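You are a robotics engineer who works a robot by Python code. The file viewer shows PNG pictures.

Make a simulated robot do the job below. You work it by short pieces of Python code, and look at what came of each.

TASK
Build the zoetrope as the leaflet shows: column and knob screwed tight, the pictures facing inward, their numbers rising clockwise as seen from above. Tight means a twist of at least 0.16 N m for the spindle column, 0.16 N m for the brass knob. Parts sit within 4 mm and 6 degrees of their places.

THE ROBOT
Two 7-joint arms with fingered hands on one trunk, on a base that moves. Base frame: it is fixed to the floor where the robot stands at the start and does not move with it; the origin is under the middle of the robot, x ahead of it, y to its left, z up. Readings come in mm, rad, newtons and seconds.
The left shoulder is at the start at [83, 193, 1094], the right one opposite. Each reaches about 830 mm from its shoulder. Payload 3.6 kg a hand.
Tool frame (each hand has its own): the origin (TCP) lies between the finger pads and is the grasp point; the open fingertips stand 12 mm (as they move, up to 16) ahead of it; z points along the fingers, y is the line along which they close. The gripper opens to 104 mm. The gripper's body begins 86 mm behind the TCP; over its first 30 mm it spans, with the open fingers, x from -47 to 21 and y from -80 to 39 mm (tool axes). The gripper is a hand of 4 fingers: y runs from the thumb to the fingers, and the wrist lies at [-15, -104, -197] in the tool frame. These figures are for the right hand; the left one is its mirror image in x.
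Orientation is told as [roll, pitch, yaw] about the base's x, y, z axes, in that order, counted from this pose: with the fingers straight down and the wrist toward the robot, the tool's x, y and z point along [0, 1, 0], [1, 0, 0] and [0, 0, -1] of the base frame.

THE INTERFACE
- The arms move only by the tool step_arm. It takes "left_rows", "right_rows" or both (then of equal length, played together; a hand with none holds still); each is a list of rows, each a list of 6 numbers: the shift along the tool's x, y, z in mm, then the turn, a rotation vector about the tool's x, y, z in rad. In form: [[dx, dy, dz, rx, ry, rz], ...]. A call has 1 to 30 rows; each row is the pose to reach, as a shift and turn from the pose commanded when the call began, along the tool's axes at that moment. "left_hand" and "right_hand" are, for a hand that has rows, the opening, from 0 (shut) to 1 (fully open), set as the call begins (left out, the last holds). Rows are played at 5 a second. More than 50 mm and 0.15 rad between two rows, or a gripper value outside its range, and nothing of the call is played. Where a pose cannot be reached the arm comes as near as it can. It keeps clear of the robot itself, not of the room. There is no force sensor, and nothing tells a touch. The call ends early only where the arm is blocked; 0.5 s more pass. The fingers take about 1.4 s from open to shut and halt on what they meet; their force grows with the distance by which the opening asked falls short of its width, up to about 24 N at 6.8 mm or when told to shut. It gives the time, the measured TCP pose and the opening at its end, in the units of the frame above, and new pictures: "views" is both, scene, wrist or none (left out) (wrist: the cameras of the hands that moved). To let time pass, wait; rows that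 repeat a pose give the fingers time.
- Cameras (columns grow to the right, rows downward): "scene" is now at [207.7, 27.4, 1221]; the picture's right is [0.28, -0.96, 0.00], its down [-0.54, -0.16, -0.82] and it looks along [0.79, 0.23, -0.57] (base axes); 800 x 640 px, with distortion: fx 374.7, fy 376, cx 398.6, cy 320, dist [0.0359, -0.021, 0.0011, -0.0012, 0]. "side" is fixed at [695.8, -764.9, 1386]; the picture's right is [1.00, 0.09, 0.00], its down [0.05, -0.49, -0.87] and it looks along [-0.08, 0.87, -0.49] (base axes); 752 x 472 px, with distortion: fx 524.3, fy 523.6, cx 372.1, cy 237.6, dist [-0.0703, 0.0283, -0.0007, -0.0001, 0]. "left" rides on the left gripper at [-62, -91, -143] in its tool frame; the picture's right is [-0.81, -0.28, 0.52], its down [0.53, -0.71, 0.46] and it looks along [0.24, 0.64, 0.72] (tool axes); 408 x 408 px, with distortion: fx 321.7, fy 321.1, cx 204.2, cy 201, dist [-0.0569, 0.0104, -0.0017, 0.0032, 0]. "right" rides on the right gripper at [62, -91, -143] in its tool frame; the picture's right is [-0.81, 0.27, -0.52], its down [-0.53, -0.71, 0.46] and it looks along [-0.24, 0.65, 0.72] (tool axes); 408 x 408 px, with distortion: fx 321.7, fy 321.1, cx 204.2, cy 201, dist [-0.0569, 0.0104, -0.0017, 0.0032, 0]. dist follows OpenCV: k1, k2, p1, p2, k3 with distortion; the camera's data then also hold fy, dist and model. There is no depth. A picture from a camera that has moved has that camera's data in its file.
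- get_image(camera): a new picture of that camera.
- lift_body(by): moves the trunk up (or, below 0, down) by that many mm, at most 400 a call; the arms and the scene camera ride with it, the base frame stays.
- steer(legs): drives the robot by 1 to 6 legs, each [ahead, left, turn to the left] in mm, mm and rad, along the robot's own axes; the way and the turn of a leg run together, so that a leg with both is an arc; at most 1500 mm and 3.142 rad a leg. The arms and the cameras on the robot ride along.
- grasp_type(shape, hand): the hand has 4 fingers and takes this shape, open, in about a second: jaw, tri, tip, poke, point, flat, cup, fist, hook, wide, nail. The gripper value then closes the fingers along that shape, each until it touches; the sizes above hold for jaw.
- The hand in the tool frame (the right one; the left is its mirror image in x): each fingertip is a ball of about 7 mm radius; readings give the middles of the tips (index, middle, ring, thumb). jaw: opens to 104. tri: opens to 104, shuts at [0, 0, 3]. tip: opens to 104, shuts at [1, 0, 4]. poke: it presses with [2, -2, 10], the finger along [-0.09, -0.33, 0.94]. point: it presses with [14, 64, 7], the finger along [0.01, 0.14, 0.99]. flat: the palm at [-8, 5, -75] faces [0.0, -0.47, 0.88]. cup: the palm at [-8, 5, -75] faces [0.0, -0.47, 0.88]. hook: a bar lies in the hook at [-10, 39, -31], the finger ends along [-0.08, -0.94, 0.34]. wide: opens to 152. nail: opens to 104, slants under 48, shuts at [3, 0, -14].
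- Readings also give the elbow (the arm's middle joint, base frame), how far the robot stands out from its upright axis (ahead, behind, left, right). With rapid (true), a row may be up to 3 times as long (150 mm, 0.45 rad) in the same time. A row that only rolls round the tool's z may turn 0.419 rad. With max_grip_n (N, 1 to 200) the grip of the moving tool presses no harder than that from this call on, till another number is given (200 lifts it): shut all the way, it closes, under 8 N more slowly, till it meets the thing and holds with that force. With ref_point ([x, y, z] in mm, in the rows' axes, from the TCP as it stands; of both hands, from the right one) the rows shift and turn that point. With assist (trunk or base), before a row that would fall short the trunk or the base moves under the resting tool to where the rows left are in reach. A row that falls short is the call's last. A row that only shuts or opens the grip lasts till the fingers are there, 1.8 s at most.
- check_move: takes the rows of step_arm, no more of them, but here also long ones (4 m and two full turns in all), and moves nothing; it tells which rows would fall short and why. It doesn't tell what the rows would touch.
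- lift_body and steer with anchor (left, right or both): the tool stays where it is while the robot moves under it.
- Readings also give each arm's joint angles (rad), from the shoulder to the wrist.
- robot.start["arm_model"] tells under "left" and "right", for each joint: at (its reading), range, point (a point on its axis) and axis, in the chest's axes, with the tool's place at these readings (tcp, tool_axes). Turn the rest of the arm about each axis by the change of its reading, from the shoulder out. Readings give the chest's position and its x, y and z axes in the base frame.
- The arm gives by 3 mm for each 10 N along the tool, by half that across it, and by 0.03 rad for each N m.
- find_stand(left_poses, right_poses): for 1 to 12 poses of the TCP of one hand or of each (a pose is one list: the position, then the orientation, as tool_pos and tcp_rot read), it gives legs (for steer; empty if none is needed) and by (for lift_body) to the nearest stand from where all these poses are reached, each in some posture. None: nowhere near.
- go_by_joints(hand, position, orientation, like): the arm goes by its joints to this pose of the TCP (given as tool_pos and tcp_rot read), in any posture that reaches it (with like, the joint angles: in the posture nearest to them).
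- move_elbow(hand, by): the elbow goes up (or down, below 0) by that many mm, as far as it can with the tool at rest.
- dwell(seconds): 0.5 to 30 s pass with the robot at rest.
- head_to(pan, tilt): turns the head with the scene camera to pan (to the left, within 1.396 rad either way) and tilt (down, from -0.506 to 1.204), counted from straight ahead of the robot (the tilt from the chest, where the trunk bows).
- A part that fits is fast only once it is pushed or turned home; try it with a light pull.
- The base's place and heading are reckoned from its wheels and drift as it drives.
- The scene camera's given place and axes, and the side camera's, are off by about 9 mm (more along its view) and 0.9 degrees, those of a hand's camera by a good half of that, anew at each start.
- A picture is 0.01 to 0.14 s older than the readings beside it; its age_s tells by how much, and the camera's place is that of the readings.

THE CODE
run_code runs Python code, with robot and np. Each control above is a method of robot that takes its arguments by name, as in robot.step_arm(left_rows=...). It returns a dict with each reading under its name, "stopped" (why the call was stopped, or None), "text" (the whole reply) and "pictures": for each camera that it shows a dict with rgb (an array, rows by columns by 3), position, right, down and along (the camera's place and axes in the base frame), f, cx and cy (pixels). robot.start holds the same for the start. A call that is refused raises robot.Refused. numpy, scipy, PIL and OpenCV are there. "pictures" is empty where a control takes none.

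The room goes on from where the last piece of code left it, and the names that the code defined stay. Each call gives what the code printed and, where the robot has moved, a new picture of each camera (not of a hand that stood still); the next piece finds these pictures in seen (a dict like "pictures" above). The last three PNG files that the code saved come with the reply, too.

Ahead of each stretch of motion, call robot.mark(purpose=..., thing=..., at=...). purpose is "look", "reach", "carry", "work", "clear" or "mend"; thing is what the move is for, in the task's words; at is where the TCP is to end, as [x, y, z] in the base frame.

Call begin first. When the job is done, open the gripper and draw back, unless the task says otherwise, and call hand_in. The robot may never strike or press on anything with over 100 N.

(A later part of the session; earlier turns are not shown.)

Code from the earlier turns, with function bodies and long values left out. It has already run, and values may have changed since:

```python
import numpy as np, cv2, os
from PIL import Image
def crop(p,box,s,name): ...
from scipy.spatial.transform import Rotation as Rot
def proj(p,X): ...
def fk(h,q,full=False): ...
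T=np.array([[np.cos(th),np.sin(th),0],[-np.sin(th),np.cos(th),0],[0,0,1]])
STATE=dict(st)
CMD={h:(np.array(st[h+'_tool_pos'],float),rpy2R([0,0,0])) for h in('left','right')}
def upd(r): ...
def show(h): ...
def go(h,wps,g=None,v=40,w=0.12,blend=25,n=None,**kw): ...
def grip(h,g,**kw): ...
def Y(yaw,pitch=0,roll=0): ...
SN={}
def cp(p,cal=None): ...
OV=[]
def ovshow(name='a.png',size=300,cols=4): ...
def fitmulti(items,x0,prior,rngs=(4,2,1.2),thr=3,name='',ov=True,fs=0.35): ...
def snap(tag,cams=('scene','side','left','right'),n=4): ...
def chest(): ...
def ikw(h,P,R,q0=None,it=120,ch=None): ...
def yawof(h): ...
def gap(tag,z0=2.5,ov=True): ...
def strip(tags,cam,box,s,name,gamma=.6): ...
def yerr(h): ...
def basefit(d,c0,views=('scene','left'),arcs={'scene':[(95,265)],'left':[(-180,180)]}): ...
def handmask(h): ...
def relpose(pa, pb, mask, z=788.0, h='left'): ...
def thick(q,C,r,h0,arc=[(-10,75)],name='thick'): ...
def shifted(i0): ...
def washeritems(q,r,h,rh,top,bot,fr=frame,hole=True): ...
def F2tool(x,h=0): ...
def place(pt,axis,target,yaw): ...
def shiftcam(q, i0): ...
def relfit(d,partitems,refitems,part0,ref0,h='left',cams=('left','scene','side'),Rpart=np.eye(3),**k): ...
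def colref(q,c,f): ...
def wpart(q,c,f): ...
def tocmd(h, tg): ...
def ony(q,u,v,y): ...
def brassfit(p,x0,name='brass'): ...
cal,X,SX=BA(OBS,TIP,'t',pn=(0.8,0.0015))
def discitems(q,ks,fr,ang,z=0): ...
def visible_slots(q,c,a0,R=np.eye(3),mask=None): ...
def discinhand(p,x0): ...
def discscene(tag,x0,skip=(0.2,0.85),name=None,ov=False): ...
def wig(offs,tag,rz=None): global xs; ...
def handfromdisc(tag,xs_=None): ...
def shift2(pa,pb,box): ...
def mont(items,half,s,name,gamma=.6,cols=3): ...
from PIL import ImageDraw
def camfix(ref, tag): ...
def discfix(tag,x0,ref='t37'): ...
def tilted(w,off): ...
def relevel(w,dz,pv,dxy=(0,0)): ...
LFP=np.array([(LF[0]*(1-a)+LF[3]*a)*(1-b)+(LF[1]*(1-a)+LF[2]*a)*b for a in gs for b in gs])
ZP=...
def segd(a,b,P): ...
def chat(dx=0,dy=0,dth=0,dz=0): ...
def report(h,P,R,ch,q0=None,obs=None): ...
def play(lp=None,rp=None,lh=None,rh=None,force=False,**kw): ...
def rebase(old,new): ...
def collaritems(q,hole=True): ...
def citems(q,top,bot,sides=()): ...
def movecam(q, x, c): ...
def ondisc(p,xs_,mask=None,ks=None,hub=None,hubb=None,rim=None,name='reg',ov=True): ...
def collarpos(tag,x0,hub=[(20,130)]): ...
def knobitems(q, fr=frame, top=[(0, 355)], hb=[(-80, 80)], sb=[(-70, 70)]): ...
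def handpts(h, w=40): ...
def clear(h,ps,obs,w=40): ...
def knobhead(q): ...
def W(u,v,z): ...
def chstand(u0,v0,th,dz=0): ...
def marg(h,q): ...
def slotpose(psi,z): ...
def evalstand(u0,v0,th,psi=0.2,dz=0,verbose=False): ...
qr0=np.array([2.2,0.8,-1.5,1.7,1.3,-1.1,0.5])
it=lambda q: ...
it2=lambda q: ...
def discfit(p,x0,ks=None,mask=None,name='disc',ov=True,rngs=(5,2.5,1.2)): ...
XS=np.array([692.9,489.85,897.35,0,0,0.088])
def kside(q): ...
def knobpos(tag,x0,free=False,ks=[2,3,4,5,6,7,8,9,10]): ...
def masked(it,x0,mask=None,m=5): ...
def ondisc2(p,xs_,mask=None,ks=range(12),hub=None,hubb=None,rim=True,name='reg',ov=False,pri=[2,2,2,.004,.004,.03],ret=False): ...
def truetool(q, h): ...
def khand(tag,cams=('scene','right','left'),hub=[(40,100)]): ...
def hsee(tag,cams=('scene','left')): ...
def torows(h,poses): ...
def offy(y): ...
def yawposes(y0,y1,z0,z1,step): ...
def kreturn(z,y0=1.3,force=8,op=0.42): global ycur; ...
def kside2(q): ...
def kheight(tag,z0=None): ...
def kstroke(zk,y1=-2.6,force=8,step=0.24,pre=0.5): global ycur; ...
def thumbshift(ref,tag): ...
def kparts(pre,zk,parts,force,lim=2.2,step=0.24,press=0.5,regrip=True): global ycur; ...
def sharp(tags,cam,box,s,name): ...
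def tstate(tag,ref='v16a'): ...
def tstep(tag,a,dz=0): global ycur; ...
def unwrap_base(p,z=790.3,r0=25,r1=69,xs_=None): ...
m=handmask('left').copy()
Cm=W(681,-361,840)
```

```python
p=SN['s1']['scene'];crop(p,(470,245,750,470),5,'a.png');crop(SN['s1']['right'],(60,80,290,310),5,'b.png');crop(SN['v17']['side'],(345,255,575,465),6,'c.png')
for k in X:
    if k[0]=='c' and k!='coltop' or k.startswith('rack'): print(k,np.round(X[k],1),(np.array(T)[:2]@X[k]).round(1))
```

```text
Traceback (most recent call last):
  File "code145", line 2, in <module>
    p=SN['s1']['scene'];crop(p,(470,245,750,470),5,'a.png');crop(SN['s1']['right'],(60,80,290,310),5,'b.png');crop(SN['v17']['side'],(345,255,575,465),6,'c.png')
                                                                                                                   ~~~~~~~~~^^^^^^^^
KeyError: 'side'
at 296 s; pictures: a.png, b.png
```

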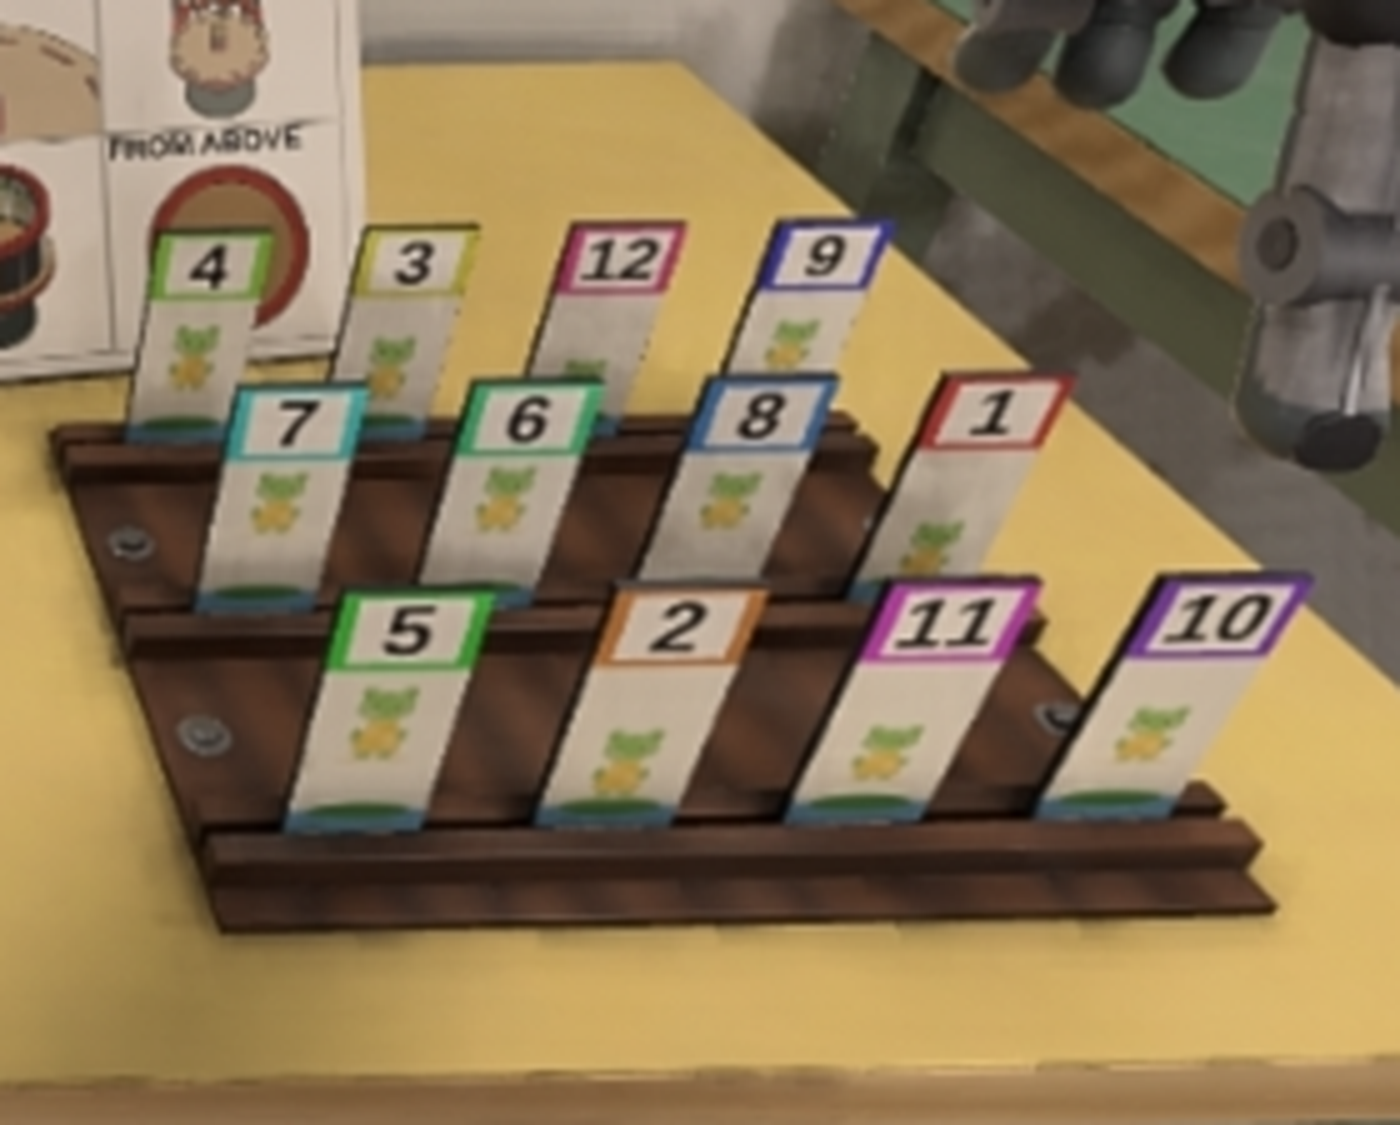

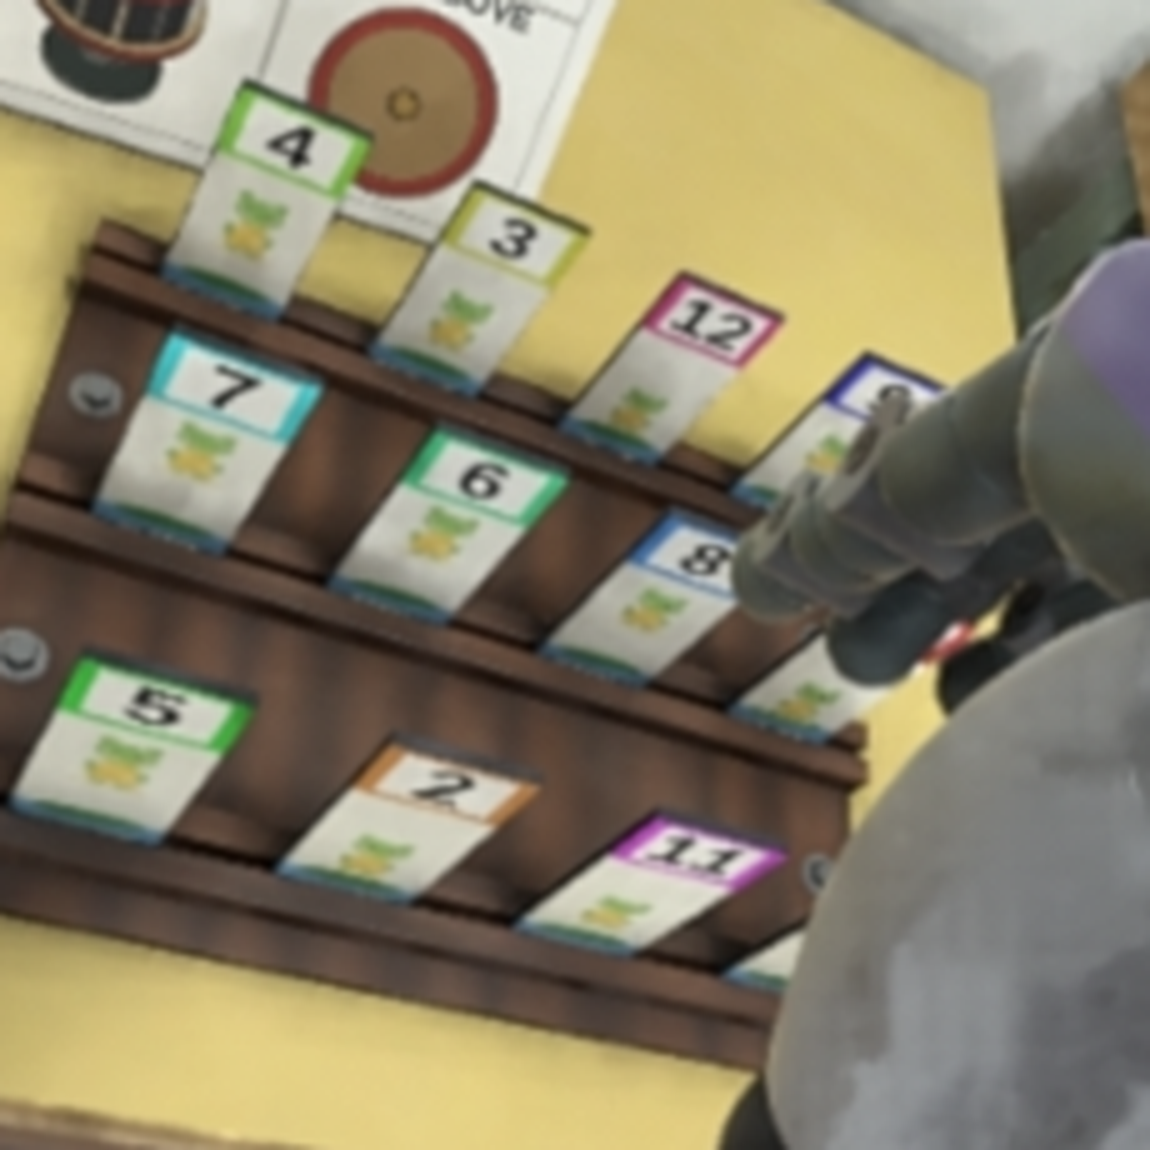

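```python
p,R=CMD['left'];go('left',[(p+np.array([0,0,45.]),R),((590,640,1010),Y(-0.5))],v=36,w=0.14,blend=20)
snap('v18')
ROWS={0:[5,2,11,10],1:[7,6,8,1],2:[4,3,12,9]};CU=[586,681,776];CV=[-253,-325,-397,-469]
T3=np.array(T)[:2];eu,ev=T3[0],T3[1]
for k in X:
    if k[0]=='c' and k!='coltop' or k.startswith('rack'): print(k,np.round(X[k],1),(T3@X[k]).round(1))
print(SX)
crop(SN['v18']['side'],(345,255,575,465),6,'c.png')
```

```text
left pos [ 589.9  640.5 1011.7] rpy [ 0.003 -0.005 -0.492] err [-0.1  0.5  1.7] [ 0.    -0.006  0.008] w 47.5 q [ 2.56  1.29 -1.72  1.96  1.86 -1.12 -0.13]
c10L [ 695.6 -245.3  884.1] [ 587.2 -446.4]
c10R [ 706.6 -283.7  885.7] [ 585.8 -486.3]
c11L [ 674.2 -176.9  884.3] [ 587.8 -374.8]
c11R [ 685.5 -215.7  884.2] [ 586.6 -415.1]
c4L [813.9  16.6 884.4] [ 779.9 -233.2]
c4R [824.5 -20.9 886.6] [ 778.6 -272.2]
c5L [631.  -39.4 884.2] [ 588.6 -230.6]
c5R [643.  -77.8 885.2] [ 588.4 -270.8]
c7L [722.  -11.7 884.9] [ 683.8 -232. ]
c7R [733.2 -48.9 887. ] [ 683.  -270.9]
c9L [ 878.1 -189.2  883.8] [ 778.1 -448.8]
c9R [ 888.7 -226.9  885. ] [ 776.7 -488. ]
rackFL [601.6 -26.3 781.6] [ 564.7 -209.1]
rackFR [ 690.3 -311.7  782.4] [ 561.8 -508. ]
{'baseT': array([0.468, 0.407, 0.696]), 'baseT2': array([0.747, 0.744, 1.2  ]), 'blue': array([1.462, 0.659, 1.134]), 'boltFL': array([1.198, 0.944, 1.373]), 'brass': array([1.235, 1.053, 1.42 ]), 'c10L': array([1.423, 1.277, 1.205]), 'c10R': array([1.471, 1.349, 1.232]), 'c11L': array([1.328, 1.111, 1.208]), 'c11R': array([1.333, 1.175, 1.166]), 'c4L': array([1.443, 0.969, 1.196]), 'c4R': array([1.536, 1.028, 1.266]), 'c5L': array([1.131, 0.906, 1.179]), 'c5R': array([1.17 , 0.966, 1.204]), 'c7L': array([1.267, 0.92 , 1.18 ]), 'c7R': array([1.318, 0.955, 1.194]), 'c9L': array([1.659, 1.217, 1.237]), 'c9R': array([1.728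, 1.363, 1.352]), 'coltop': array([0.708, 0.937, 1.088]), 'hub': array([0.565, 0.442, 0.682]), 'lfBL': array([1.103, 0.551, 1.046]), 'lfTL': array([1.715, 0.769, 0.807]), 'lfTR': array([2.139, 1.401, 1.294]), 'rackFL': array([1.111, 0.941, 1.406]), 'rackFR': array([1.484, 1.389, 1.454]), 'slot0': array([0.612, 0.427, 0.668]), 'slot1': array([0.569, 0.398, 0.651]), 'slot10': array([0.645, 0.496, 0.689]), 'slot11': array([0.653, 0.464, 0.689]), 'slot2': array([0.558, 0.389, 0.684]), 'slot3': array([0.505, 0.396, 0.673]), 'slot4': array([0.48 , 0.42 , 0.679]), 'slot5': array([0.488, 0.453, 0.693]), 'slot6': array([0.517, 0.485, 0.702]), 'slot7': array([0.558, 0.514, 0.707]), 'slot8': array([0.598, 0.525, 0.706]), 'slot9': array([0.628, 0.519, 0.698]), 'stud': array([0.562, 0.494, 0.787]), 'white': array([0.523, 0.747, 0.85 ]), 'woodtop': array([0.659, 0.799, 1.071])}
at 299 s; pictures: scene, left, side, c.png
```

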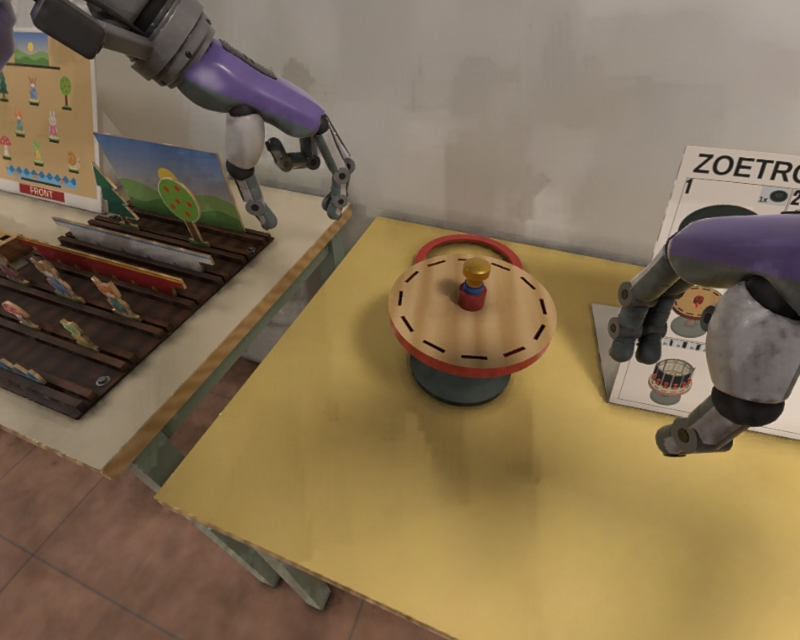

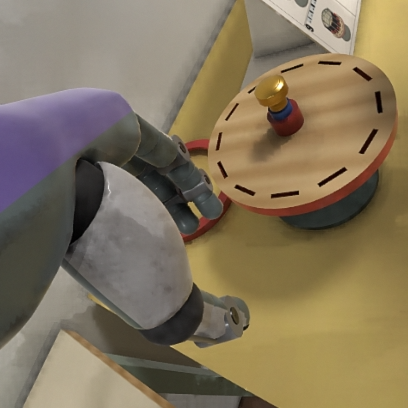

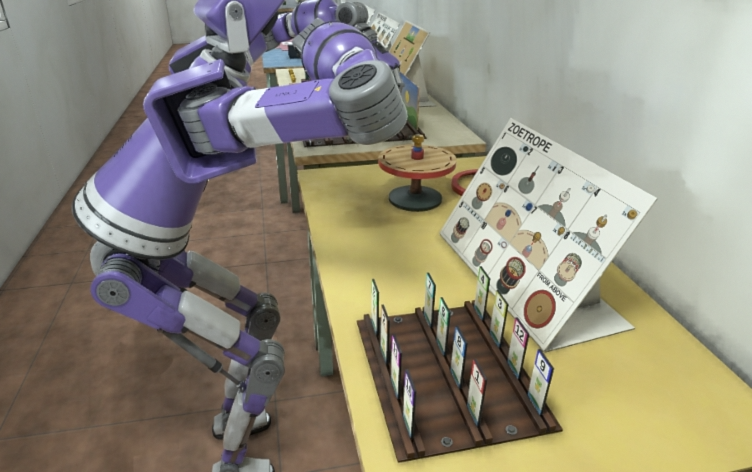

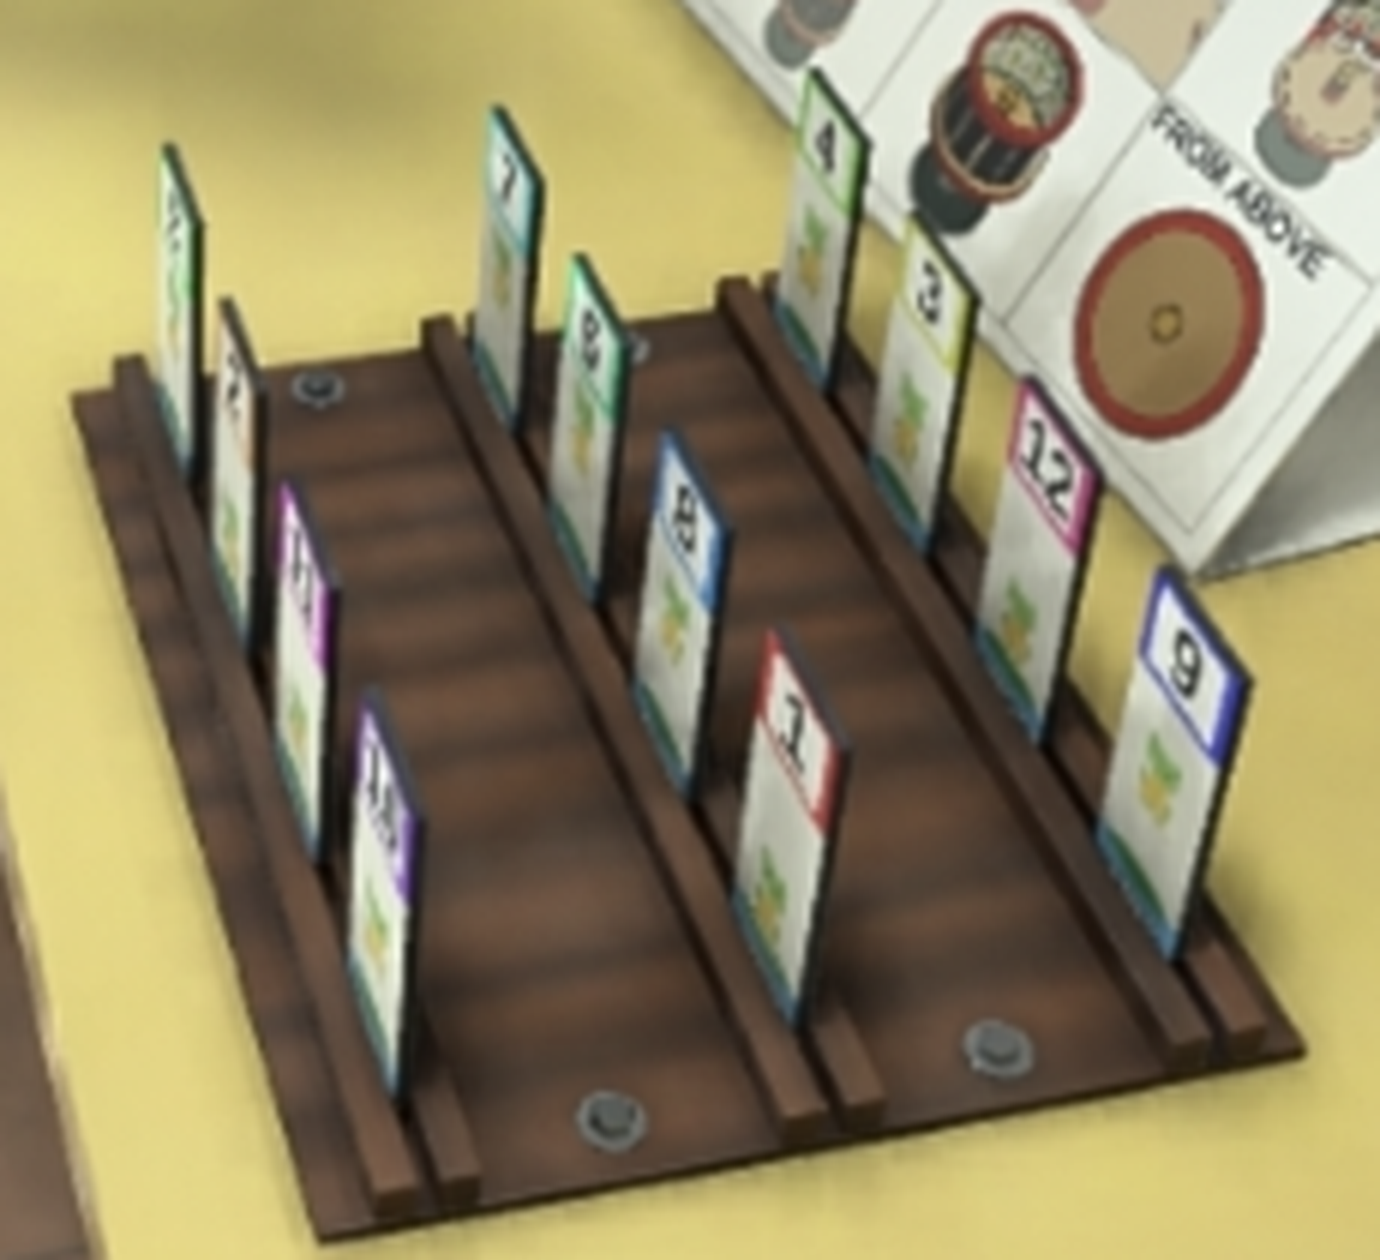

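```python
RY=0.304
CARD={}
for r_,ns in ROWS.items():
    for j,n_ in enumerate(ns): CARD[n_]=np.array([[588.6,683.6,778.8][r_]+1.0+j*(-0.6),-251.8-72.1*j-0.7*r_])
CP=np.vstack([[W(u,v+dv,z) for dv in(-20,0,20) for z in(885,840)] for u,v in CARD.values()])
qa=np.array(STATE['right_joint angles'])
def simjoint(qa,qb,n=21):
    c,C=chest();ps=[]
    for t in np.linspace(0,1,n):
        pp,RR=fk('right',qa+(qb-qa)*t);ps.append((c+C@pp,C@RR))
    P=np.array([p for p,R in ps]);d=[segd(P[0],P[-1],p[None]) for p in P];return ps,P,np.array(d)
for tgt in [W(683,-468,935),W(683,-468,1000),W(640,-250,1000),W(660,-100,1020)]:
    qb,e=ikw('right',tgt,Y(RY),qr0);ps,P,d=simjoint(qa,qb)
    print(tgt.round(),qb.round(2),round(e,1),'dev',d.max().round(),'zmin',P[:,2].min().round(),clear('right',ps,dict(leaf=LFP,cards=CP,zoe=ZP)));print((P[::2]@np.array(T).T).round().T)
```

```text
[ 793. -237.  935.] [ 2.14  1.7  -1.46  1.21  1.86 -1.11 -0.55] 0.0 dev 387.0 zmin 935.0 {'leaf': 99, 'cards': 45, 'zoe': 129, 'wall': 205}
[[ 647.  610.  606.  658.  758.  865.  931.  929.  866.  773.  683.]
 [ 123.  156.  190.  193.  133.    5. -166. -329. -440. -481. -468.]
 [1012. 1016. 1075. 1166. 1249. 1285. 1255. 1171. 1065.  977.  935.]]
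[ 793. -237. 1000.] [ 2.21  1.65 -1.29  1.15  1.73 -1.33 -0.5 ] 0.0 dev 416.0 zmin 1000.0 {'leaf': 163, 'cards': 106, 'zoe': 130, 'wall': 215}
[[ 647.  614.  615.  668.  764.  862.  920.  915.  855.  769.  683.]
 [ 123.  163.  200.  198.  127.  -15. -194. -358. -462. -492. -468.]
 [1012. 1026. 1097. 1203. 1301. 1350. 1329. 1247. 1138. 1045. 1000.]]
[ 686.  -42. 1000.] [ 2.23  1.94 -1.29  2.18  1.59 -1.27  0.27] 0.0 dev 304.0 zmin 1000.0 {'leaf': 192, 'cards': 105, 'zoe': 130, 'wall': 336}
[[ 647.  590.  555.  565.  622.  704.  778.  813.  796.  732.  640.]
 [ 123.  155.  189.  204.  180.  109.    3. -111. -202. -249. -250.]
 [1012. 1013. 1064. 1147. 1231. 1282. 1281. 1228. 1143. 1058. 1000.]]
[ 659.  107. 1020.] [ 2.32  1.58 -1.23  2.46  1.47 -1.49  0.89] 0.0 dev 279.0 zmin 1007.0 {'leaf': 198, 'cards': 173, 'zoe': 130, 'wall': 369}
[[ 647.  579.  528.  519.  558.  632.  710.  765.  775.  737.  660.]
 [ 123.  168.  209.  234.  230.  194.  132.   57.  -14.  -67. -100.]
 [1012. 1014. 1065. 1146. 1227. 1278. 1281. 1236. 1161. 1081. 1020.]]
at 299 s; pictures: none, as the robot has not moved
```

```python
robot.mark(purpose='reach',thing='card 1',at=[float(x) for x in W(*CARD[1],868)])
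tgt=W(CARD[1][0]-10,CARD[1][1]+10,990);qb,e=ikw('right',tgt,Y(RY),qr0)
try:
    r=upd(robot.go_by_joints(hand='right',position=[float(x) for x in tgt],orientation=[0,0,RY],like=[float(x) for x in qb]));print(r['text']);CMD['right']=(tgt,Y(RY));show('right')
except robot.Refused as e: print('refused',e)
```

```text
clock: 304.4
left_tool_pos: [590.9, 641.0, 1011.4]
left_tcp_rot: [0.003, -0.003, -0.491]
left_width: 47.5
left_shape: tri
left_fingertips: [[-9.3, 32.1, 4.5], [7.5, 30.0, 4.4], [25.4, -7.0, -56.4], [0.6, -31.8, 3.9]]
left_joint angles: [2.62, 1.281, -1.775, 1.955, 1.871, -1.112, -0.134]
left_elbow: [232.5, 777.9, 1147.4]
right_tool_pos: [780.4, -231.3, 989.2]
right_tcp_rot: [-0.002, 0.002, 0.304]
right_width: 47.6
right_shape: tri
right_fingertips: [[7.8, 30.8, 4.4], [-9.4, 31.4, 4.2], [-25.0, -7.1, -55.0], [0.3, -31.8, 3.3]]
right_joint angles: [2.08, 1.719, -1.222, 1.25, 1.773, -1.271, -0.475]
right_elbow: [416.2, -202.5, 1113.4]
trunk travel left (down, up): [-332.0, 204.0]
robot x, y, heading: [201.1, 261.4, 0.307]
stands out: [545.0, 278.0, 551.0, 708.0]
chest position: [263.0, 280.7, 1110.1]
chest axes: [[0.801, 0.259, -0.5397], [-0.3077, 0.9515, 0.0], [0.5135, 0.1661, 0.8418]]
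head pan, tilt: [0.353, 0.799]
right pos [ 780.4 -231.3  989.2] rpy [-0.002  0.002  0.304] err [-0.5 -0.4 -0.8] [-0.003  0.001  0.   ] w 47.6 q [ 2.08  1.72 -1.22  1.25  1.77 -1.27 -0.48]
at 304 s; pictures: scene, right, side
```

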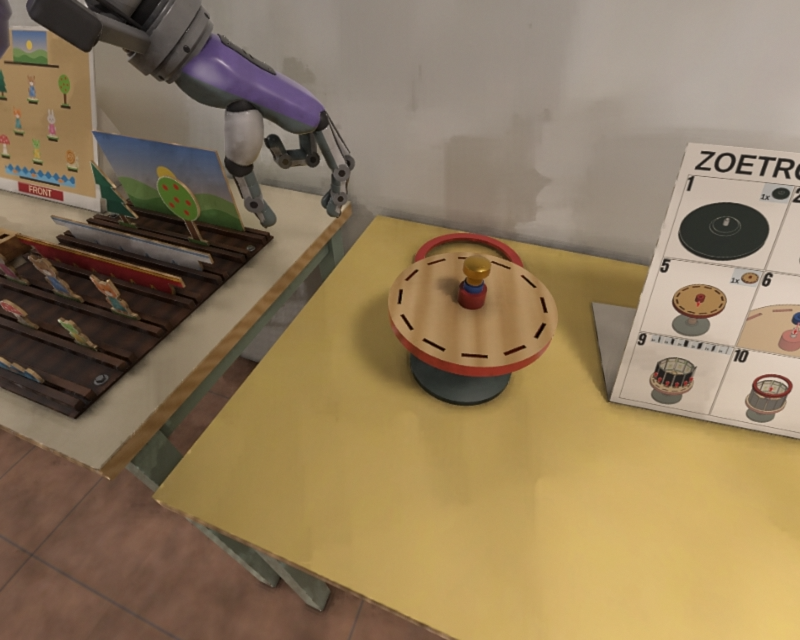

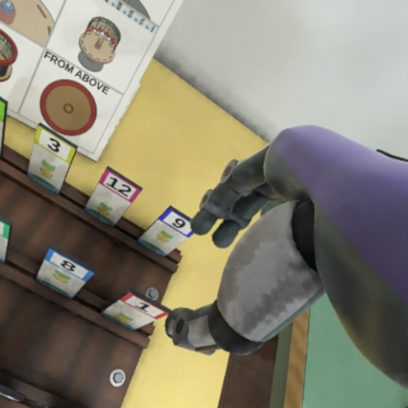

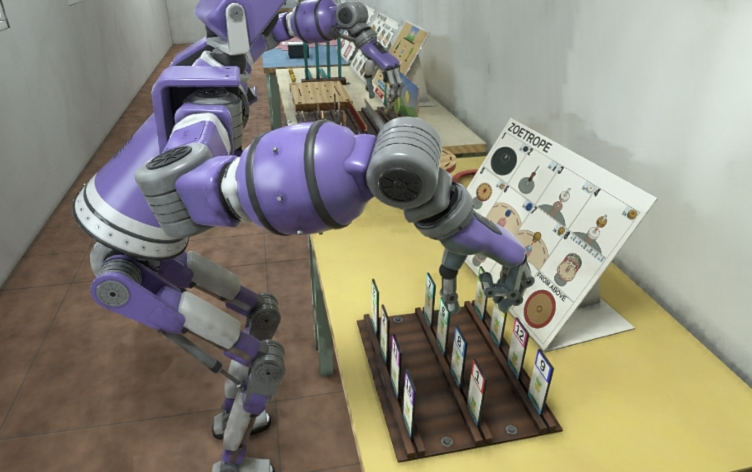

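```python
snap('v19');p=SN['v19']['right'];q=cp(p)
def cardframe(x):
    # x: top centre, yaw, lean about the width axis, roll about the normal ; axes: normal (away from picture), left, up
    return np.array(x[:3]),Rot.from_euler('z',x[3]).as_matrix()@Rot.from_euler('y',x[4]).as_matrix()@Rot.from_euler('x',x[5]).as_matrix()
def overlay(q,polys,box,s,name,gamma=.8):
    im=Image.fromarray(q['rgb']).crop(box).resize((int((box[2]-box[0])*s),int((box[3]-box[1])*s)),Image.LANCZOS);im=Image.fromarray((255*(np.array(im)/255.)**gamma).astype(np.uint8));d=ImageDraw.Draw(im)
    for P in polys:
        uv=(proj(q,np.array(P))+.5-box[:2])*s;d.line([tuple(a) for a in uv],fill=(0,255,255),width=1)
    im.save(name)
def cardpoly(x,w=40,t=3.4,H=92):
    c,R=cardframe(x);return [c+np.array(a)@R.T for a in([(-t/2,w/2,0),(-t/2,-w/2,0),(-t/2,-w/2,-H),(-t/2,w/2,-H),(-t/2,w/2,0)],[(-t/2,w/2,0),(t/2,w/2,0),(t/2,-w/2,0),(-t/2,-w/2,0)])]
overlay(q,sum([cardpoly(np.r_[W(*CARD[n_],885),RY,0,0]) for n_ in(1,8,9,12,3)],[]),(0,110,220,350),6,'a.png')
```

```text
at 304 s; pictures: a.png
```

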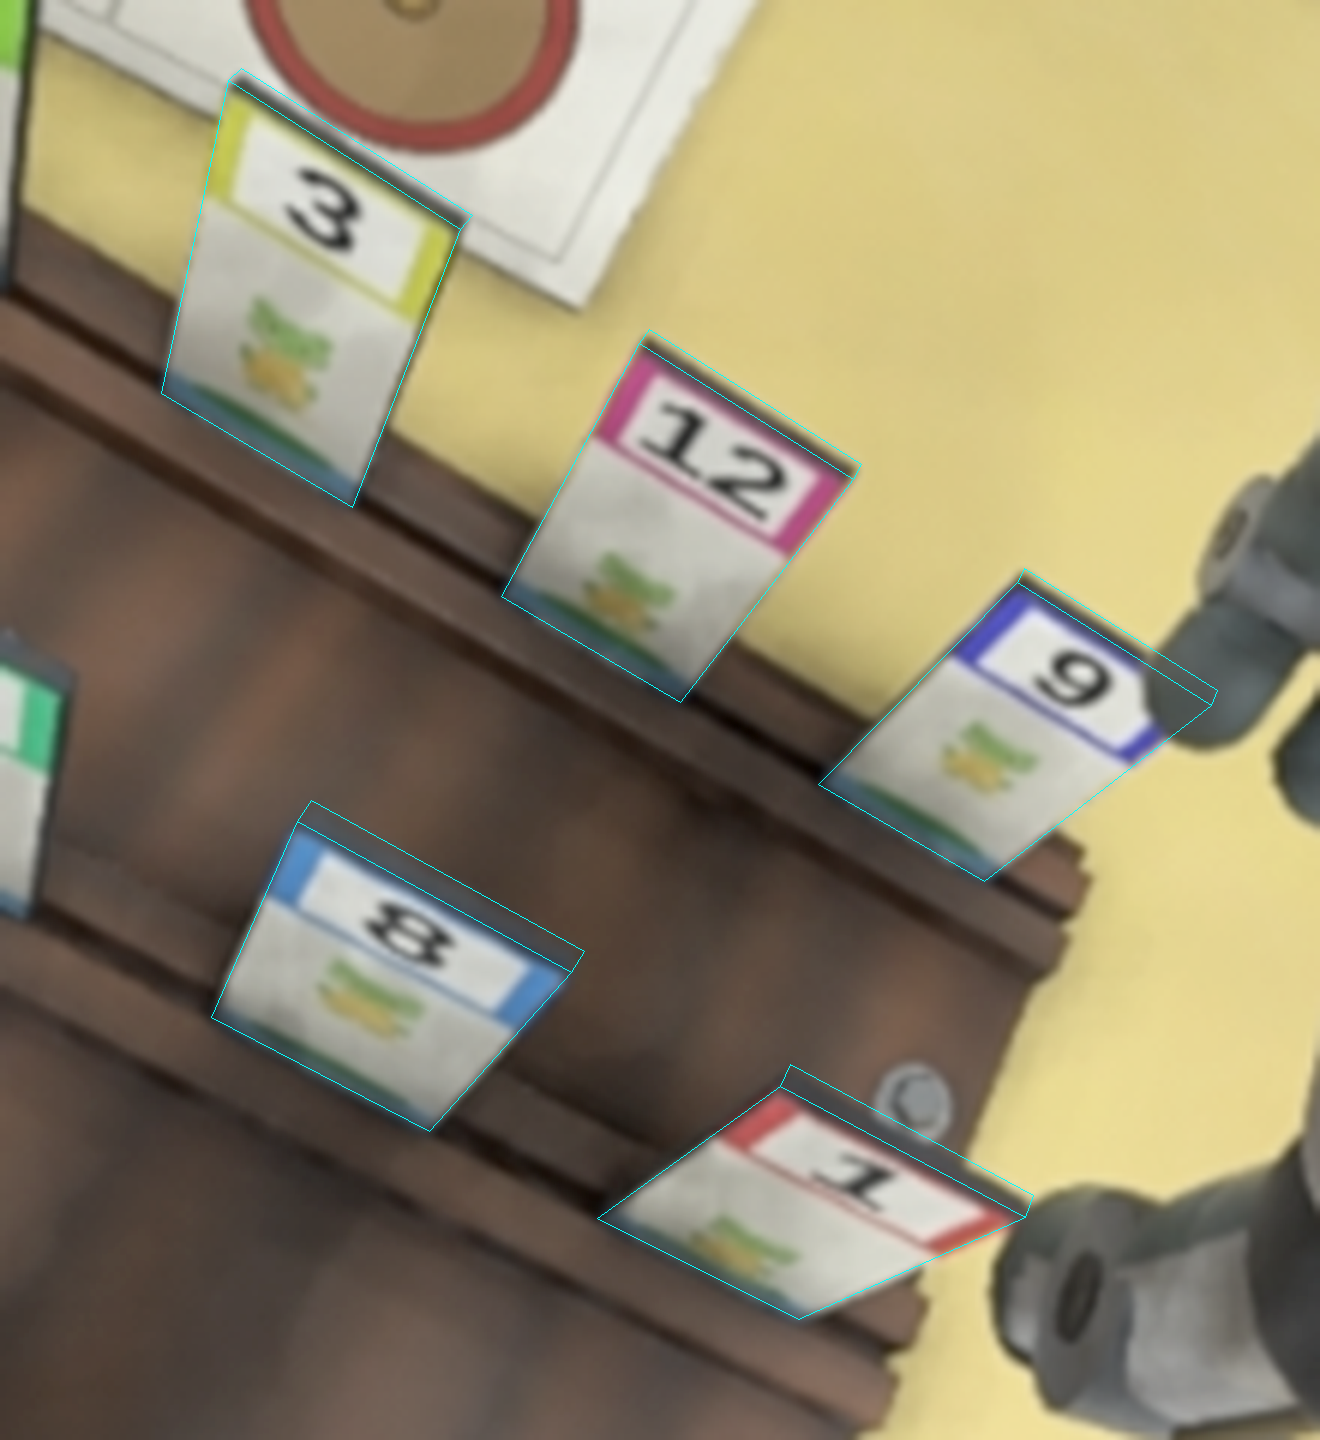

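```python
CW,CT=40.,3.5
def seg(q,a,b,fr,n=8,sign=None):
    s=np.linspace(0,1,n)[:,None]
    def f(x,d):
        c,R=fr(x);A=np.array(a(x) if callable(a) else a,float);B=np.array(b(x) if callable(b) else b,float);return c+(A+(s+d)*(B-A))@R.T
    return (q,f)
def cardedges(q,fr,w=lambda x:CW,t=lambda x:CT,z1=-78,back=False):
    its=[seg(q,lambda x:(-t(x)/2,16,0),lambda x:(-t(x)/2,-16,0),fr,10)]
    for s_ in(1,-1): its.append(seg(q,lambda x,s_=s_:(-t(x)/2,s_*w(x)/2,-4),lambda x,s_=s_:(-t(x)/2,s_*w(x)/2,z1),fr,14))
    if back: its.append(seg(q,lambda x:(t(x)/2,16,0),lambda x:(t(x)/2,-16,0),fr,10))
    return its
OV.clear();qsd=cp(SN['v18']['side']);q1=cp(SN['s1']['right'])
for n_ in(1,8,12,3):
    x=fitmulti(cardedges(q,cardframe,lambda x:x[6],lambda x:x[7],back=n_ in(12,3)),np.r_[W(*CARD[n_],885),RY,0,0,40,3.5],[2,2,.02,.02,.03,.003,1,.5 if n_ in(12,3) else .01],rngs=(2,1.2),name='card%d'%n_);print('   uv',(T3@x[:3]-CARD[n_]).round(2))
ovshow('a.png',400)
PIT=-0.05
Rg=Y(RY,PIT);pg=W(*CARD[1],868.5)
go('right',[(pg+np.array([0,0,70.]),Rg),(pg+np.array([0,0,38.]),Rg)],g=0.28,v=28,blend=20);snap('v20',('right','side'))
overlay(cp(SN['v20']['right']),cardpoly(np.r_[W(*CARD[1],885),RY,0,0]),(100,180,260,350),7,'b.png')
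```

```text
card1 [ 791.691 -237.102  885.       0.308    0.003    0.001   39.191    3.5  ] +- [0.24  0.293 0.033 0.018 0.011 0.006 0.623 0.017] inl 36/38 md 0.13
   uv [-1.64  0.81]
card8 [ 770.826 -168.958  885.       0.305    0.002    0.001   39.264    3.5  ] +- [0.178 0.159 0.033 0.018 0.02  0.003 0.346 0.017] inl 38/38 md 0.09
   uv [-1.26 -0.03]
card12 [ 863.276 -139.936  885.       0.302   -0.03     0.      40.216   -0.002] +- [0.149 0.206 0.033 0.013 0.049 0.004 0.472 0.272] inl 42/48 md 0.08
   uv [0.44 0.01]
card3 [840.02  -71.9   885.      0.309  -0.001  -0.     38.651   3.734] +- [0.176 0.32  0.033 0.017 0.02  0.005 0.442 0.325] inl 46/48 md 0.18
   uv [-1.48 -0.21]
right pos [ 793.5 -237.5  905.9] rpy [ 0.    -0.045  0.305] err [-0.  -0.1 -0.6] [-0.002  0.005  0.001] w 28.5 q [ 1.98  1.74 -1.46  1.24  2.   -0.94 -0.63]
at 306 s; pictures: scene, right, side, a.png, b.png
```

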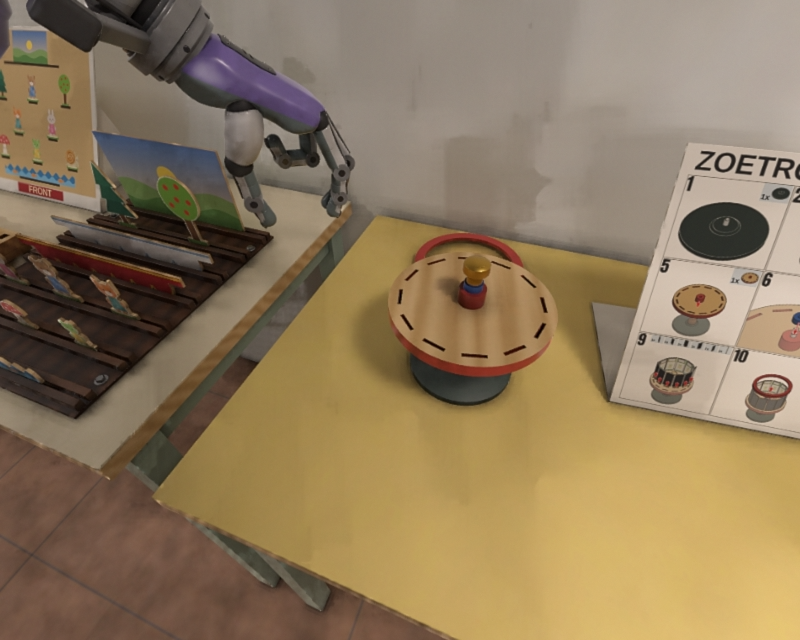

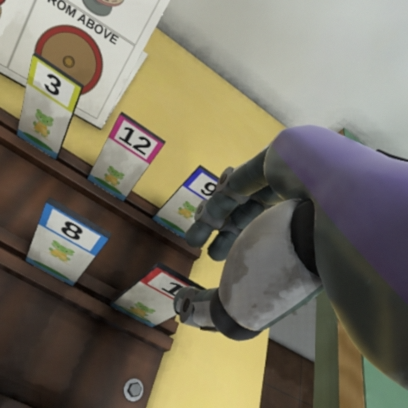

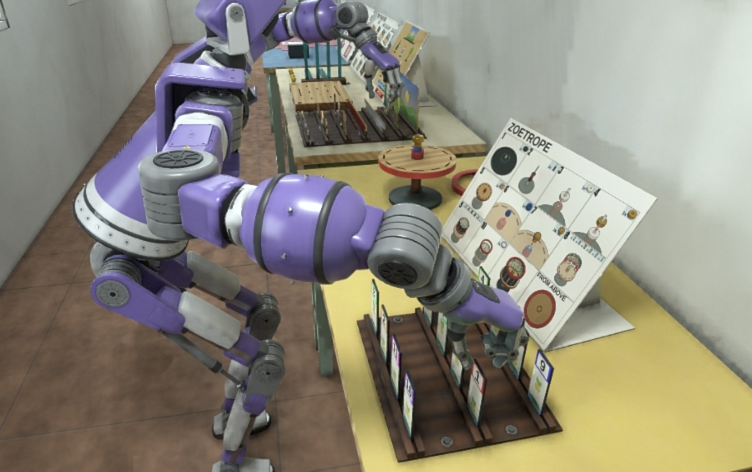

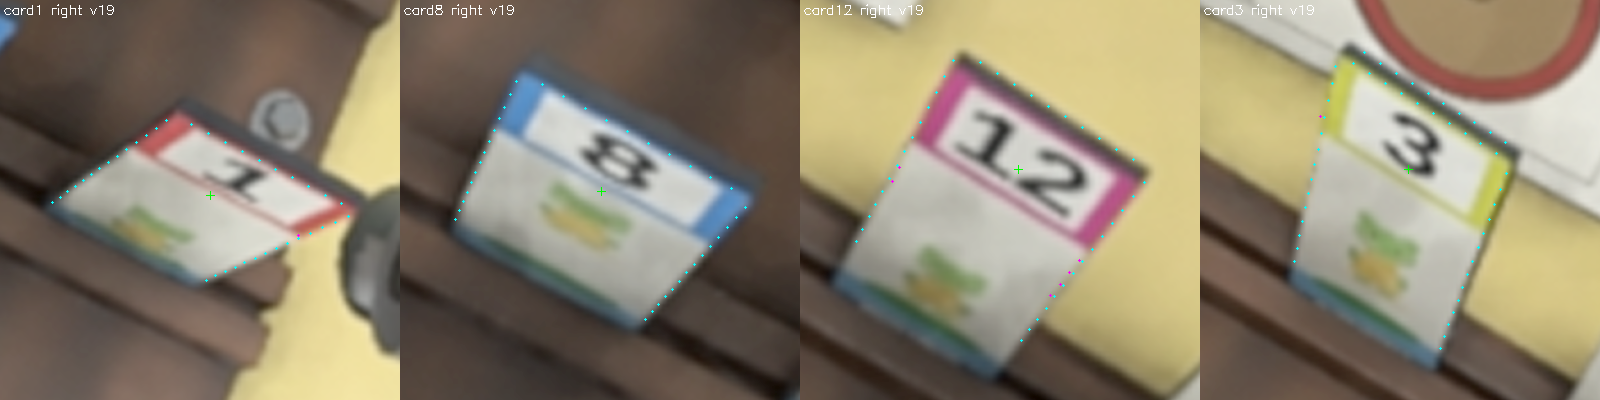

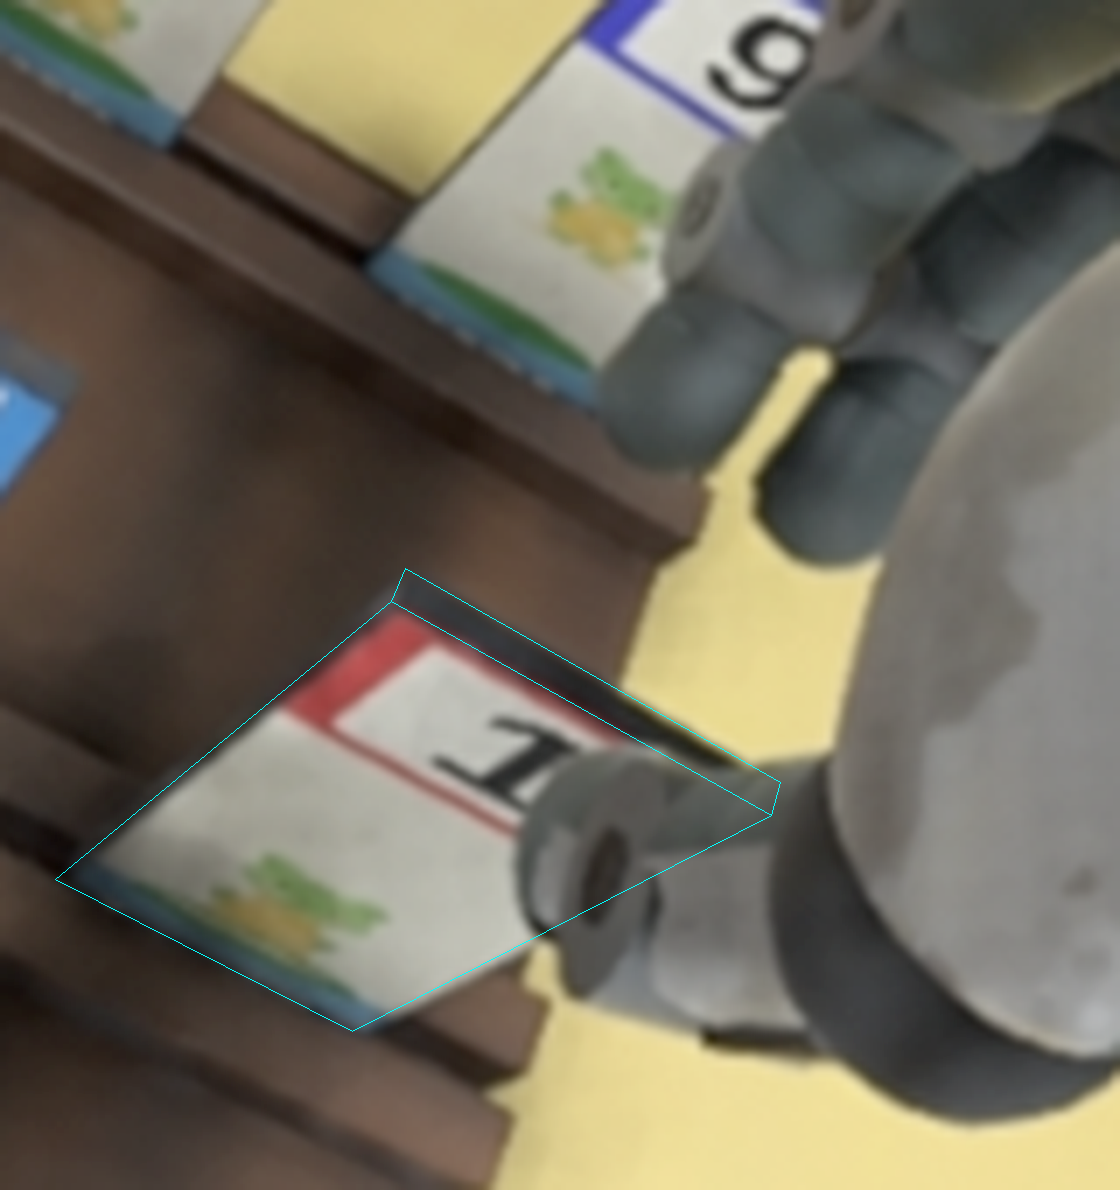

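```python
for n_ in CARD: CARD[n_]=CARD[n_]+np.array([-0.8,0])
pg=W(*CARD[1],868.5);go('right',[(pg,Rg)],v=20,n=4);snap('v21',('right','side'))
grip('right',0,max_grip_n=15);print(STATE['right_fingertips']);snap('v22',('right','side'))
robot.mark(purpose='carry',thing='card 1',at=[773,515,975])
go('right',[(pg+np.array([0,0,45.]),Rg)],n=4);print(STATE['right_fingertips']);snap('v23',('right','side'))
strip(['v21','v22','v23'],'right',(110,200,250,340),4.5,'a.png',gamma=.7);strip(['v21','v22','v23'],'side',(430,300,520,440),6,'b.png',gamma=.7)
```

```text
right pos [ 792.7 -236.3  867.9] rpy [ 0.    -0.045  0.305] err [-0.   1.3 -0.6] [-0.002  0.005  0.001] w 29.2 q [ 1.94  1.73 -1.56  1.23  2.09 -0.83 -0.7 ]
right pos [ 792.8 -236.2  868.3] rpy [ 0.    -0.045  0.305] err [ 0.1  1.4 -0.2] [-0.002  0.005  0.001] w 1.7 q [ 1.94  1.73 -1.56  1.23  2.09 -0.83 -0.7 ]
[[8.6, 7.4, 3.8], [-10.1, 5.4, 3.1], [-23.9, -7.7, -60.1], [0.3, -7.4, 2.2]]
right pos [ 792.8 -236.7  915.4] rpy [ 0.    -0.045  0.305] err [0.1 0.9 1.9] [-0.002  0.005  0.001] w 1.7 q [ 1.96  1.74 -1.41  1.24  1.98 -0.96 -0.62]
[[8.6, 7.4, 3.8], [-10.1, 5.4, 3.1], [-24.6, -5.2, -64.9], [0.3, -7.4, 2.2]]
at 310 s; pictures: scene, right, side, a.png, b.png
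```

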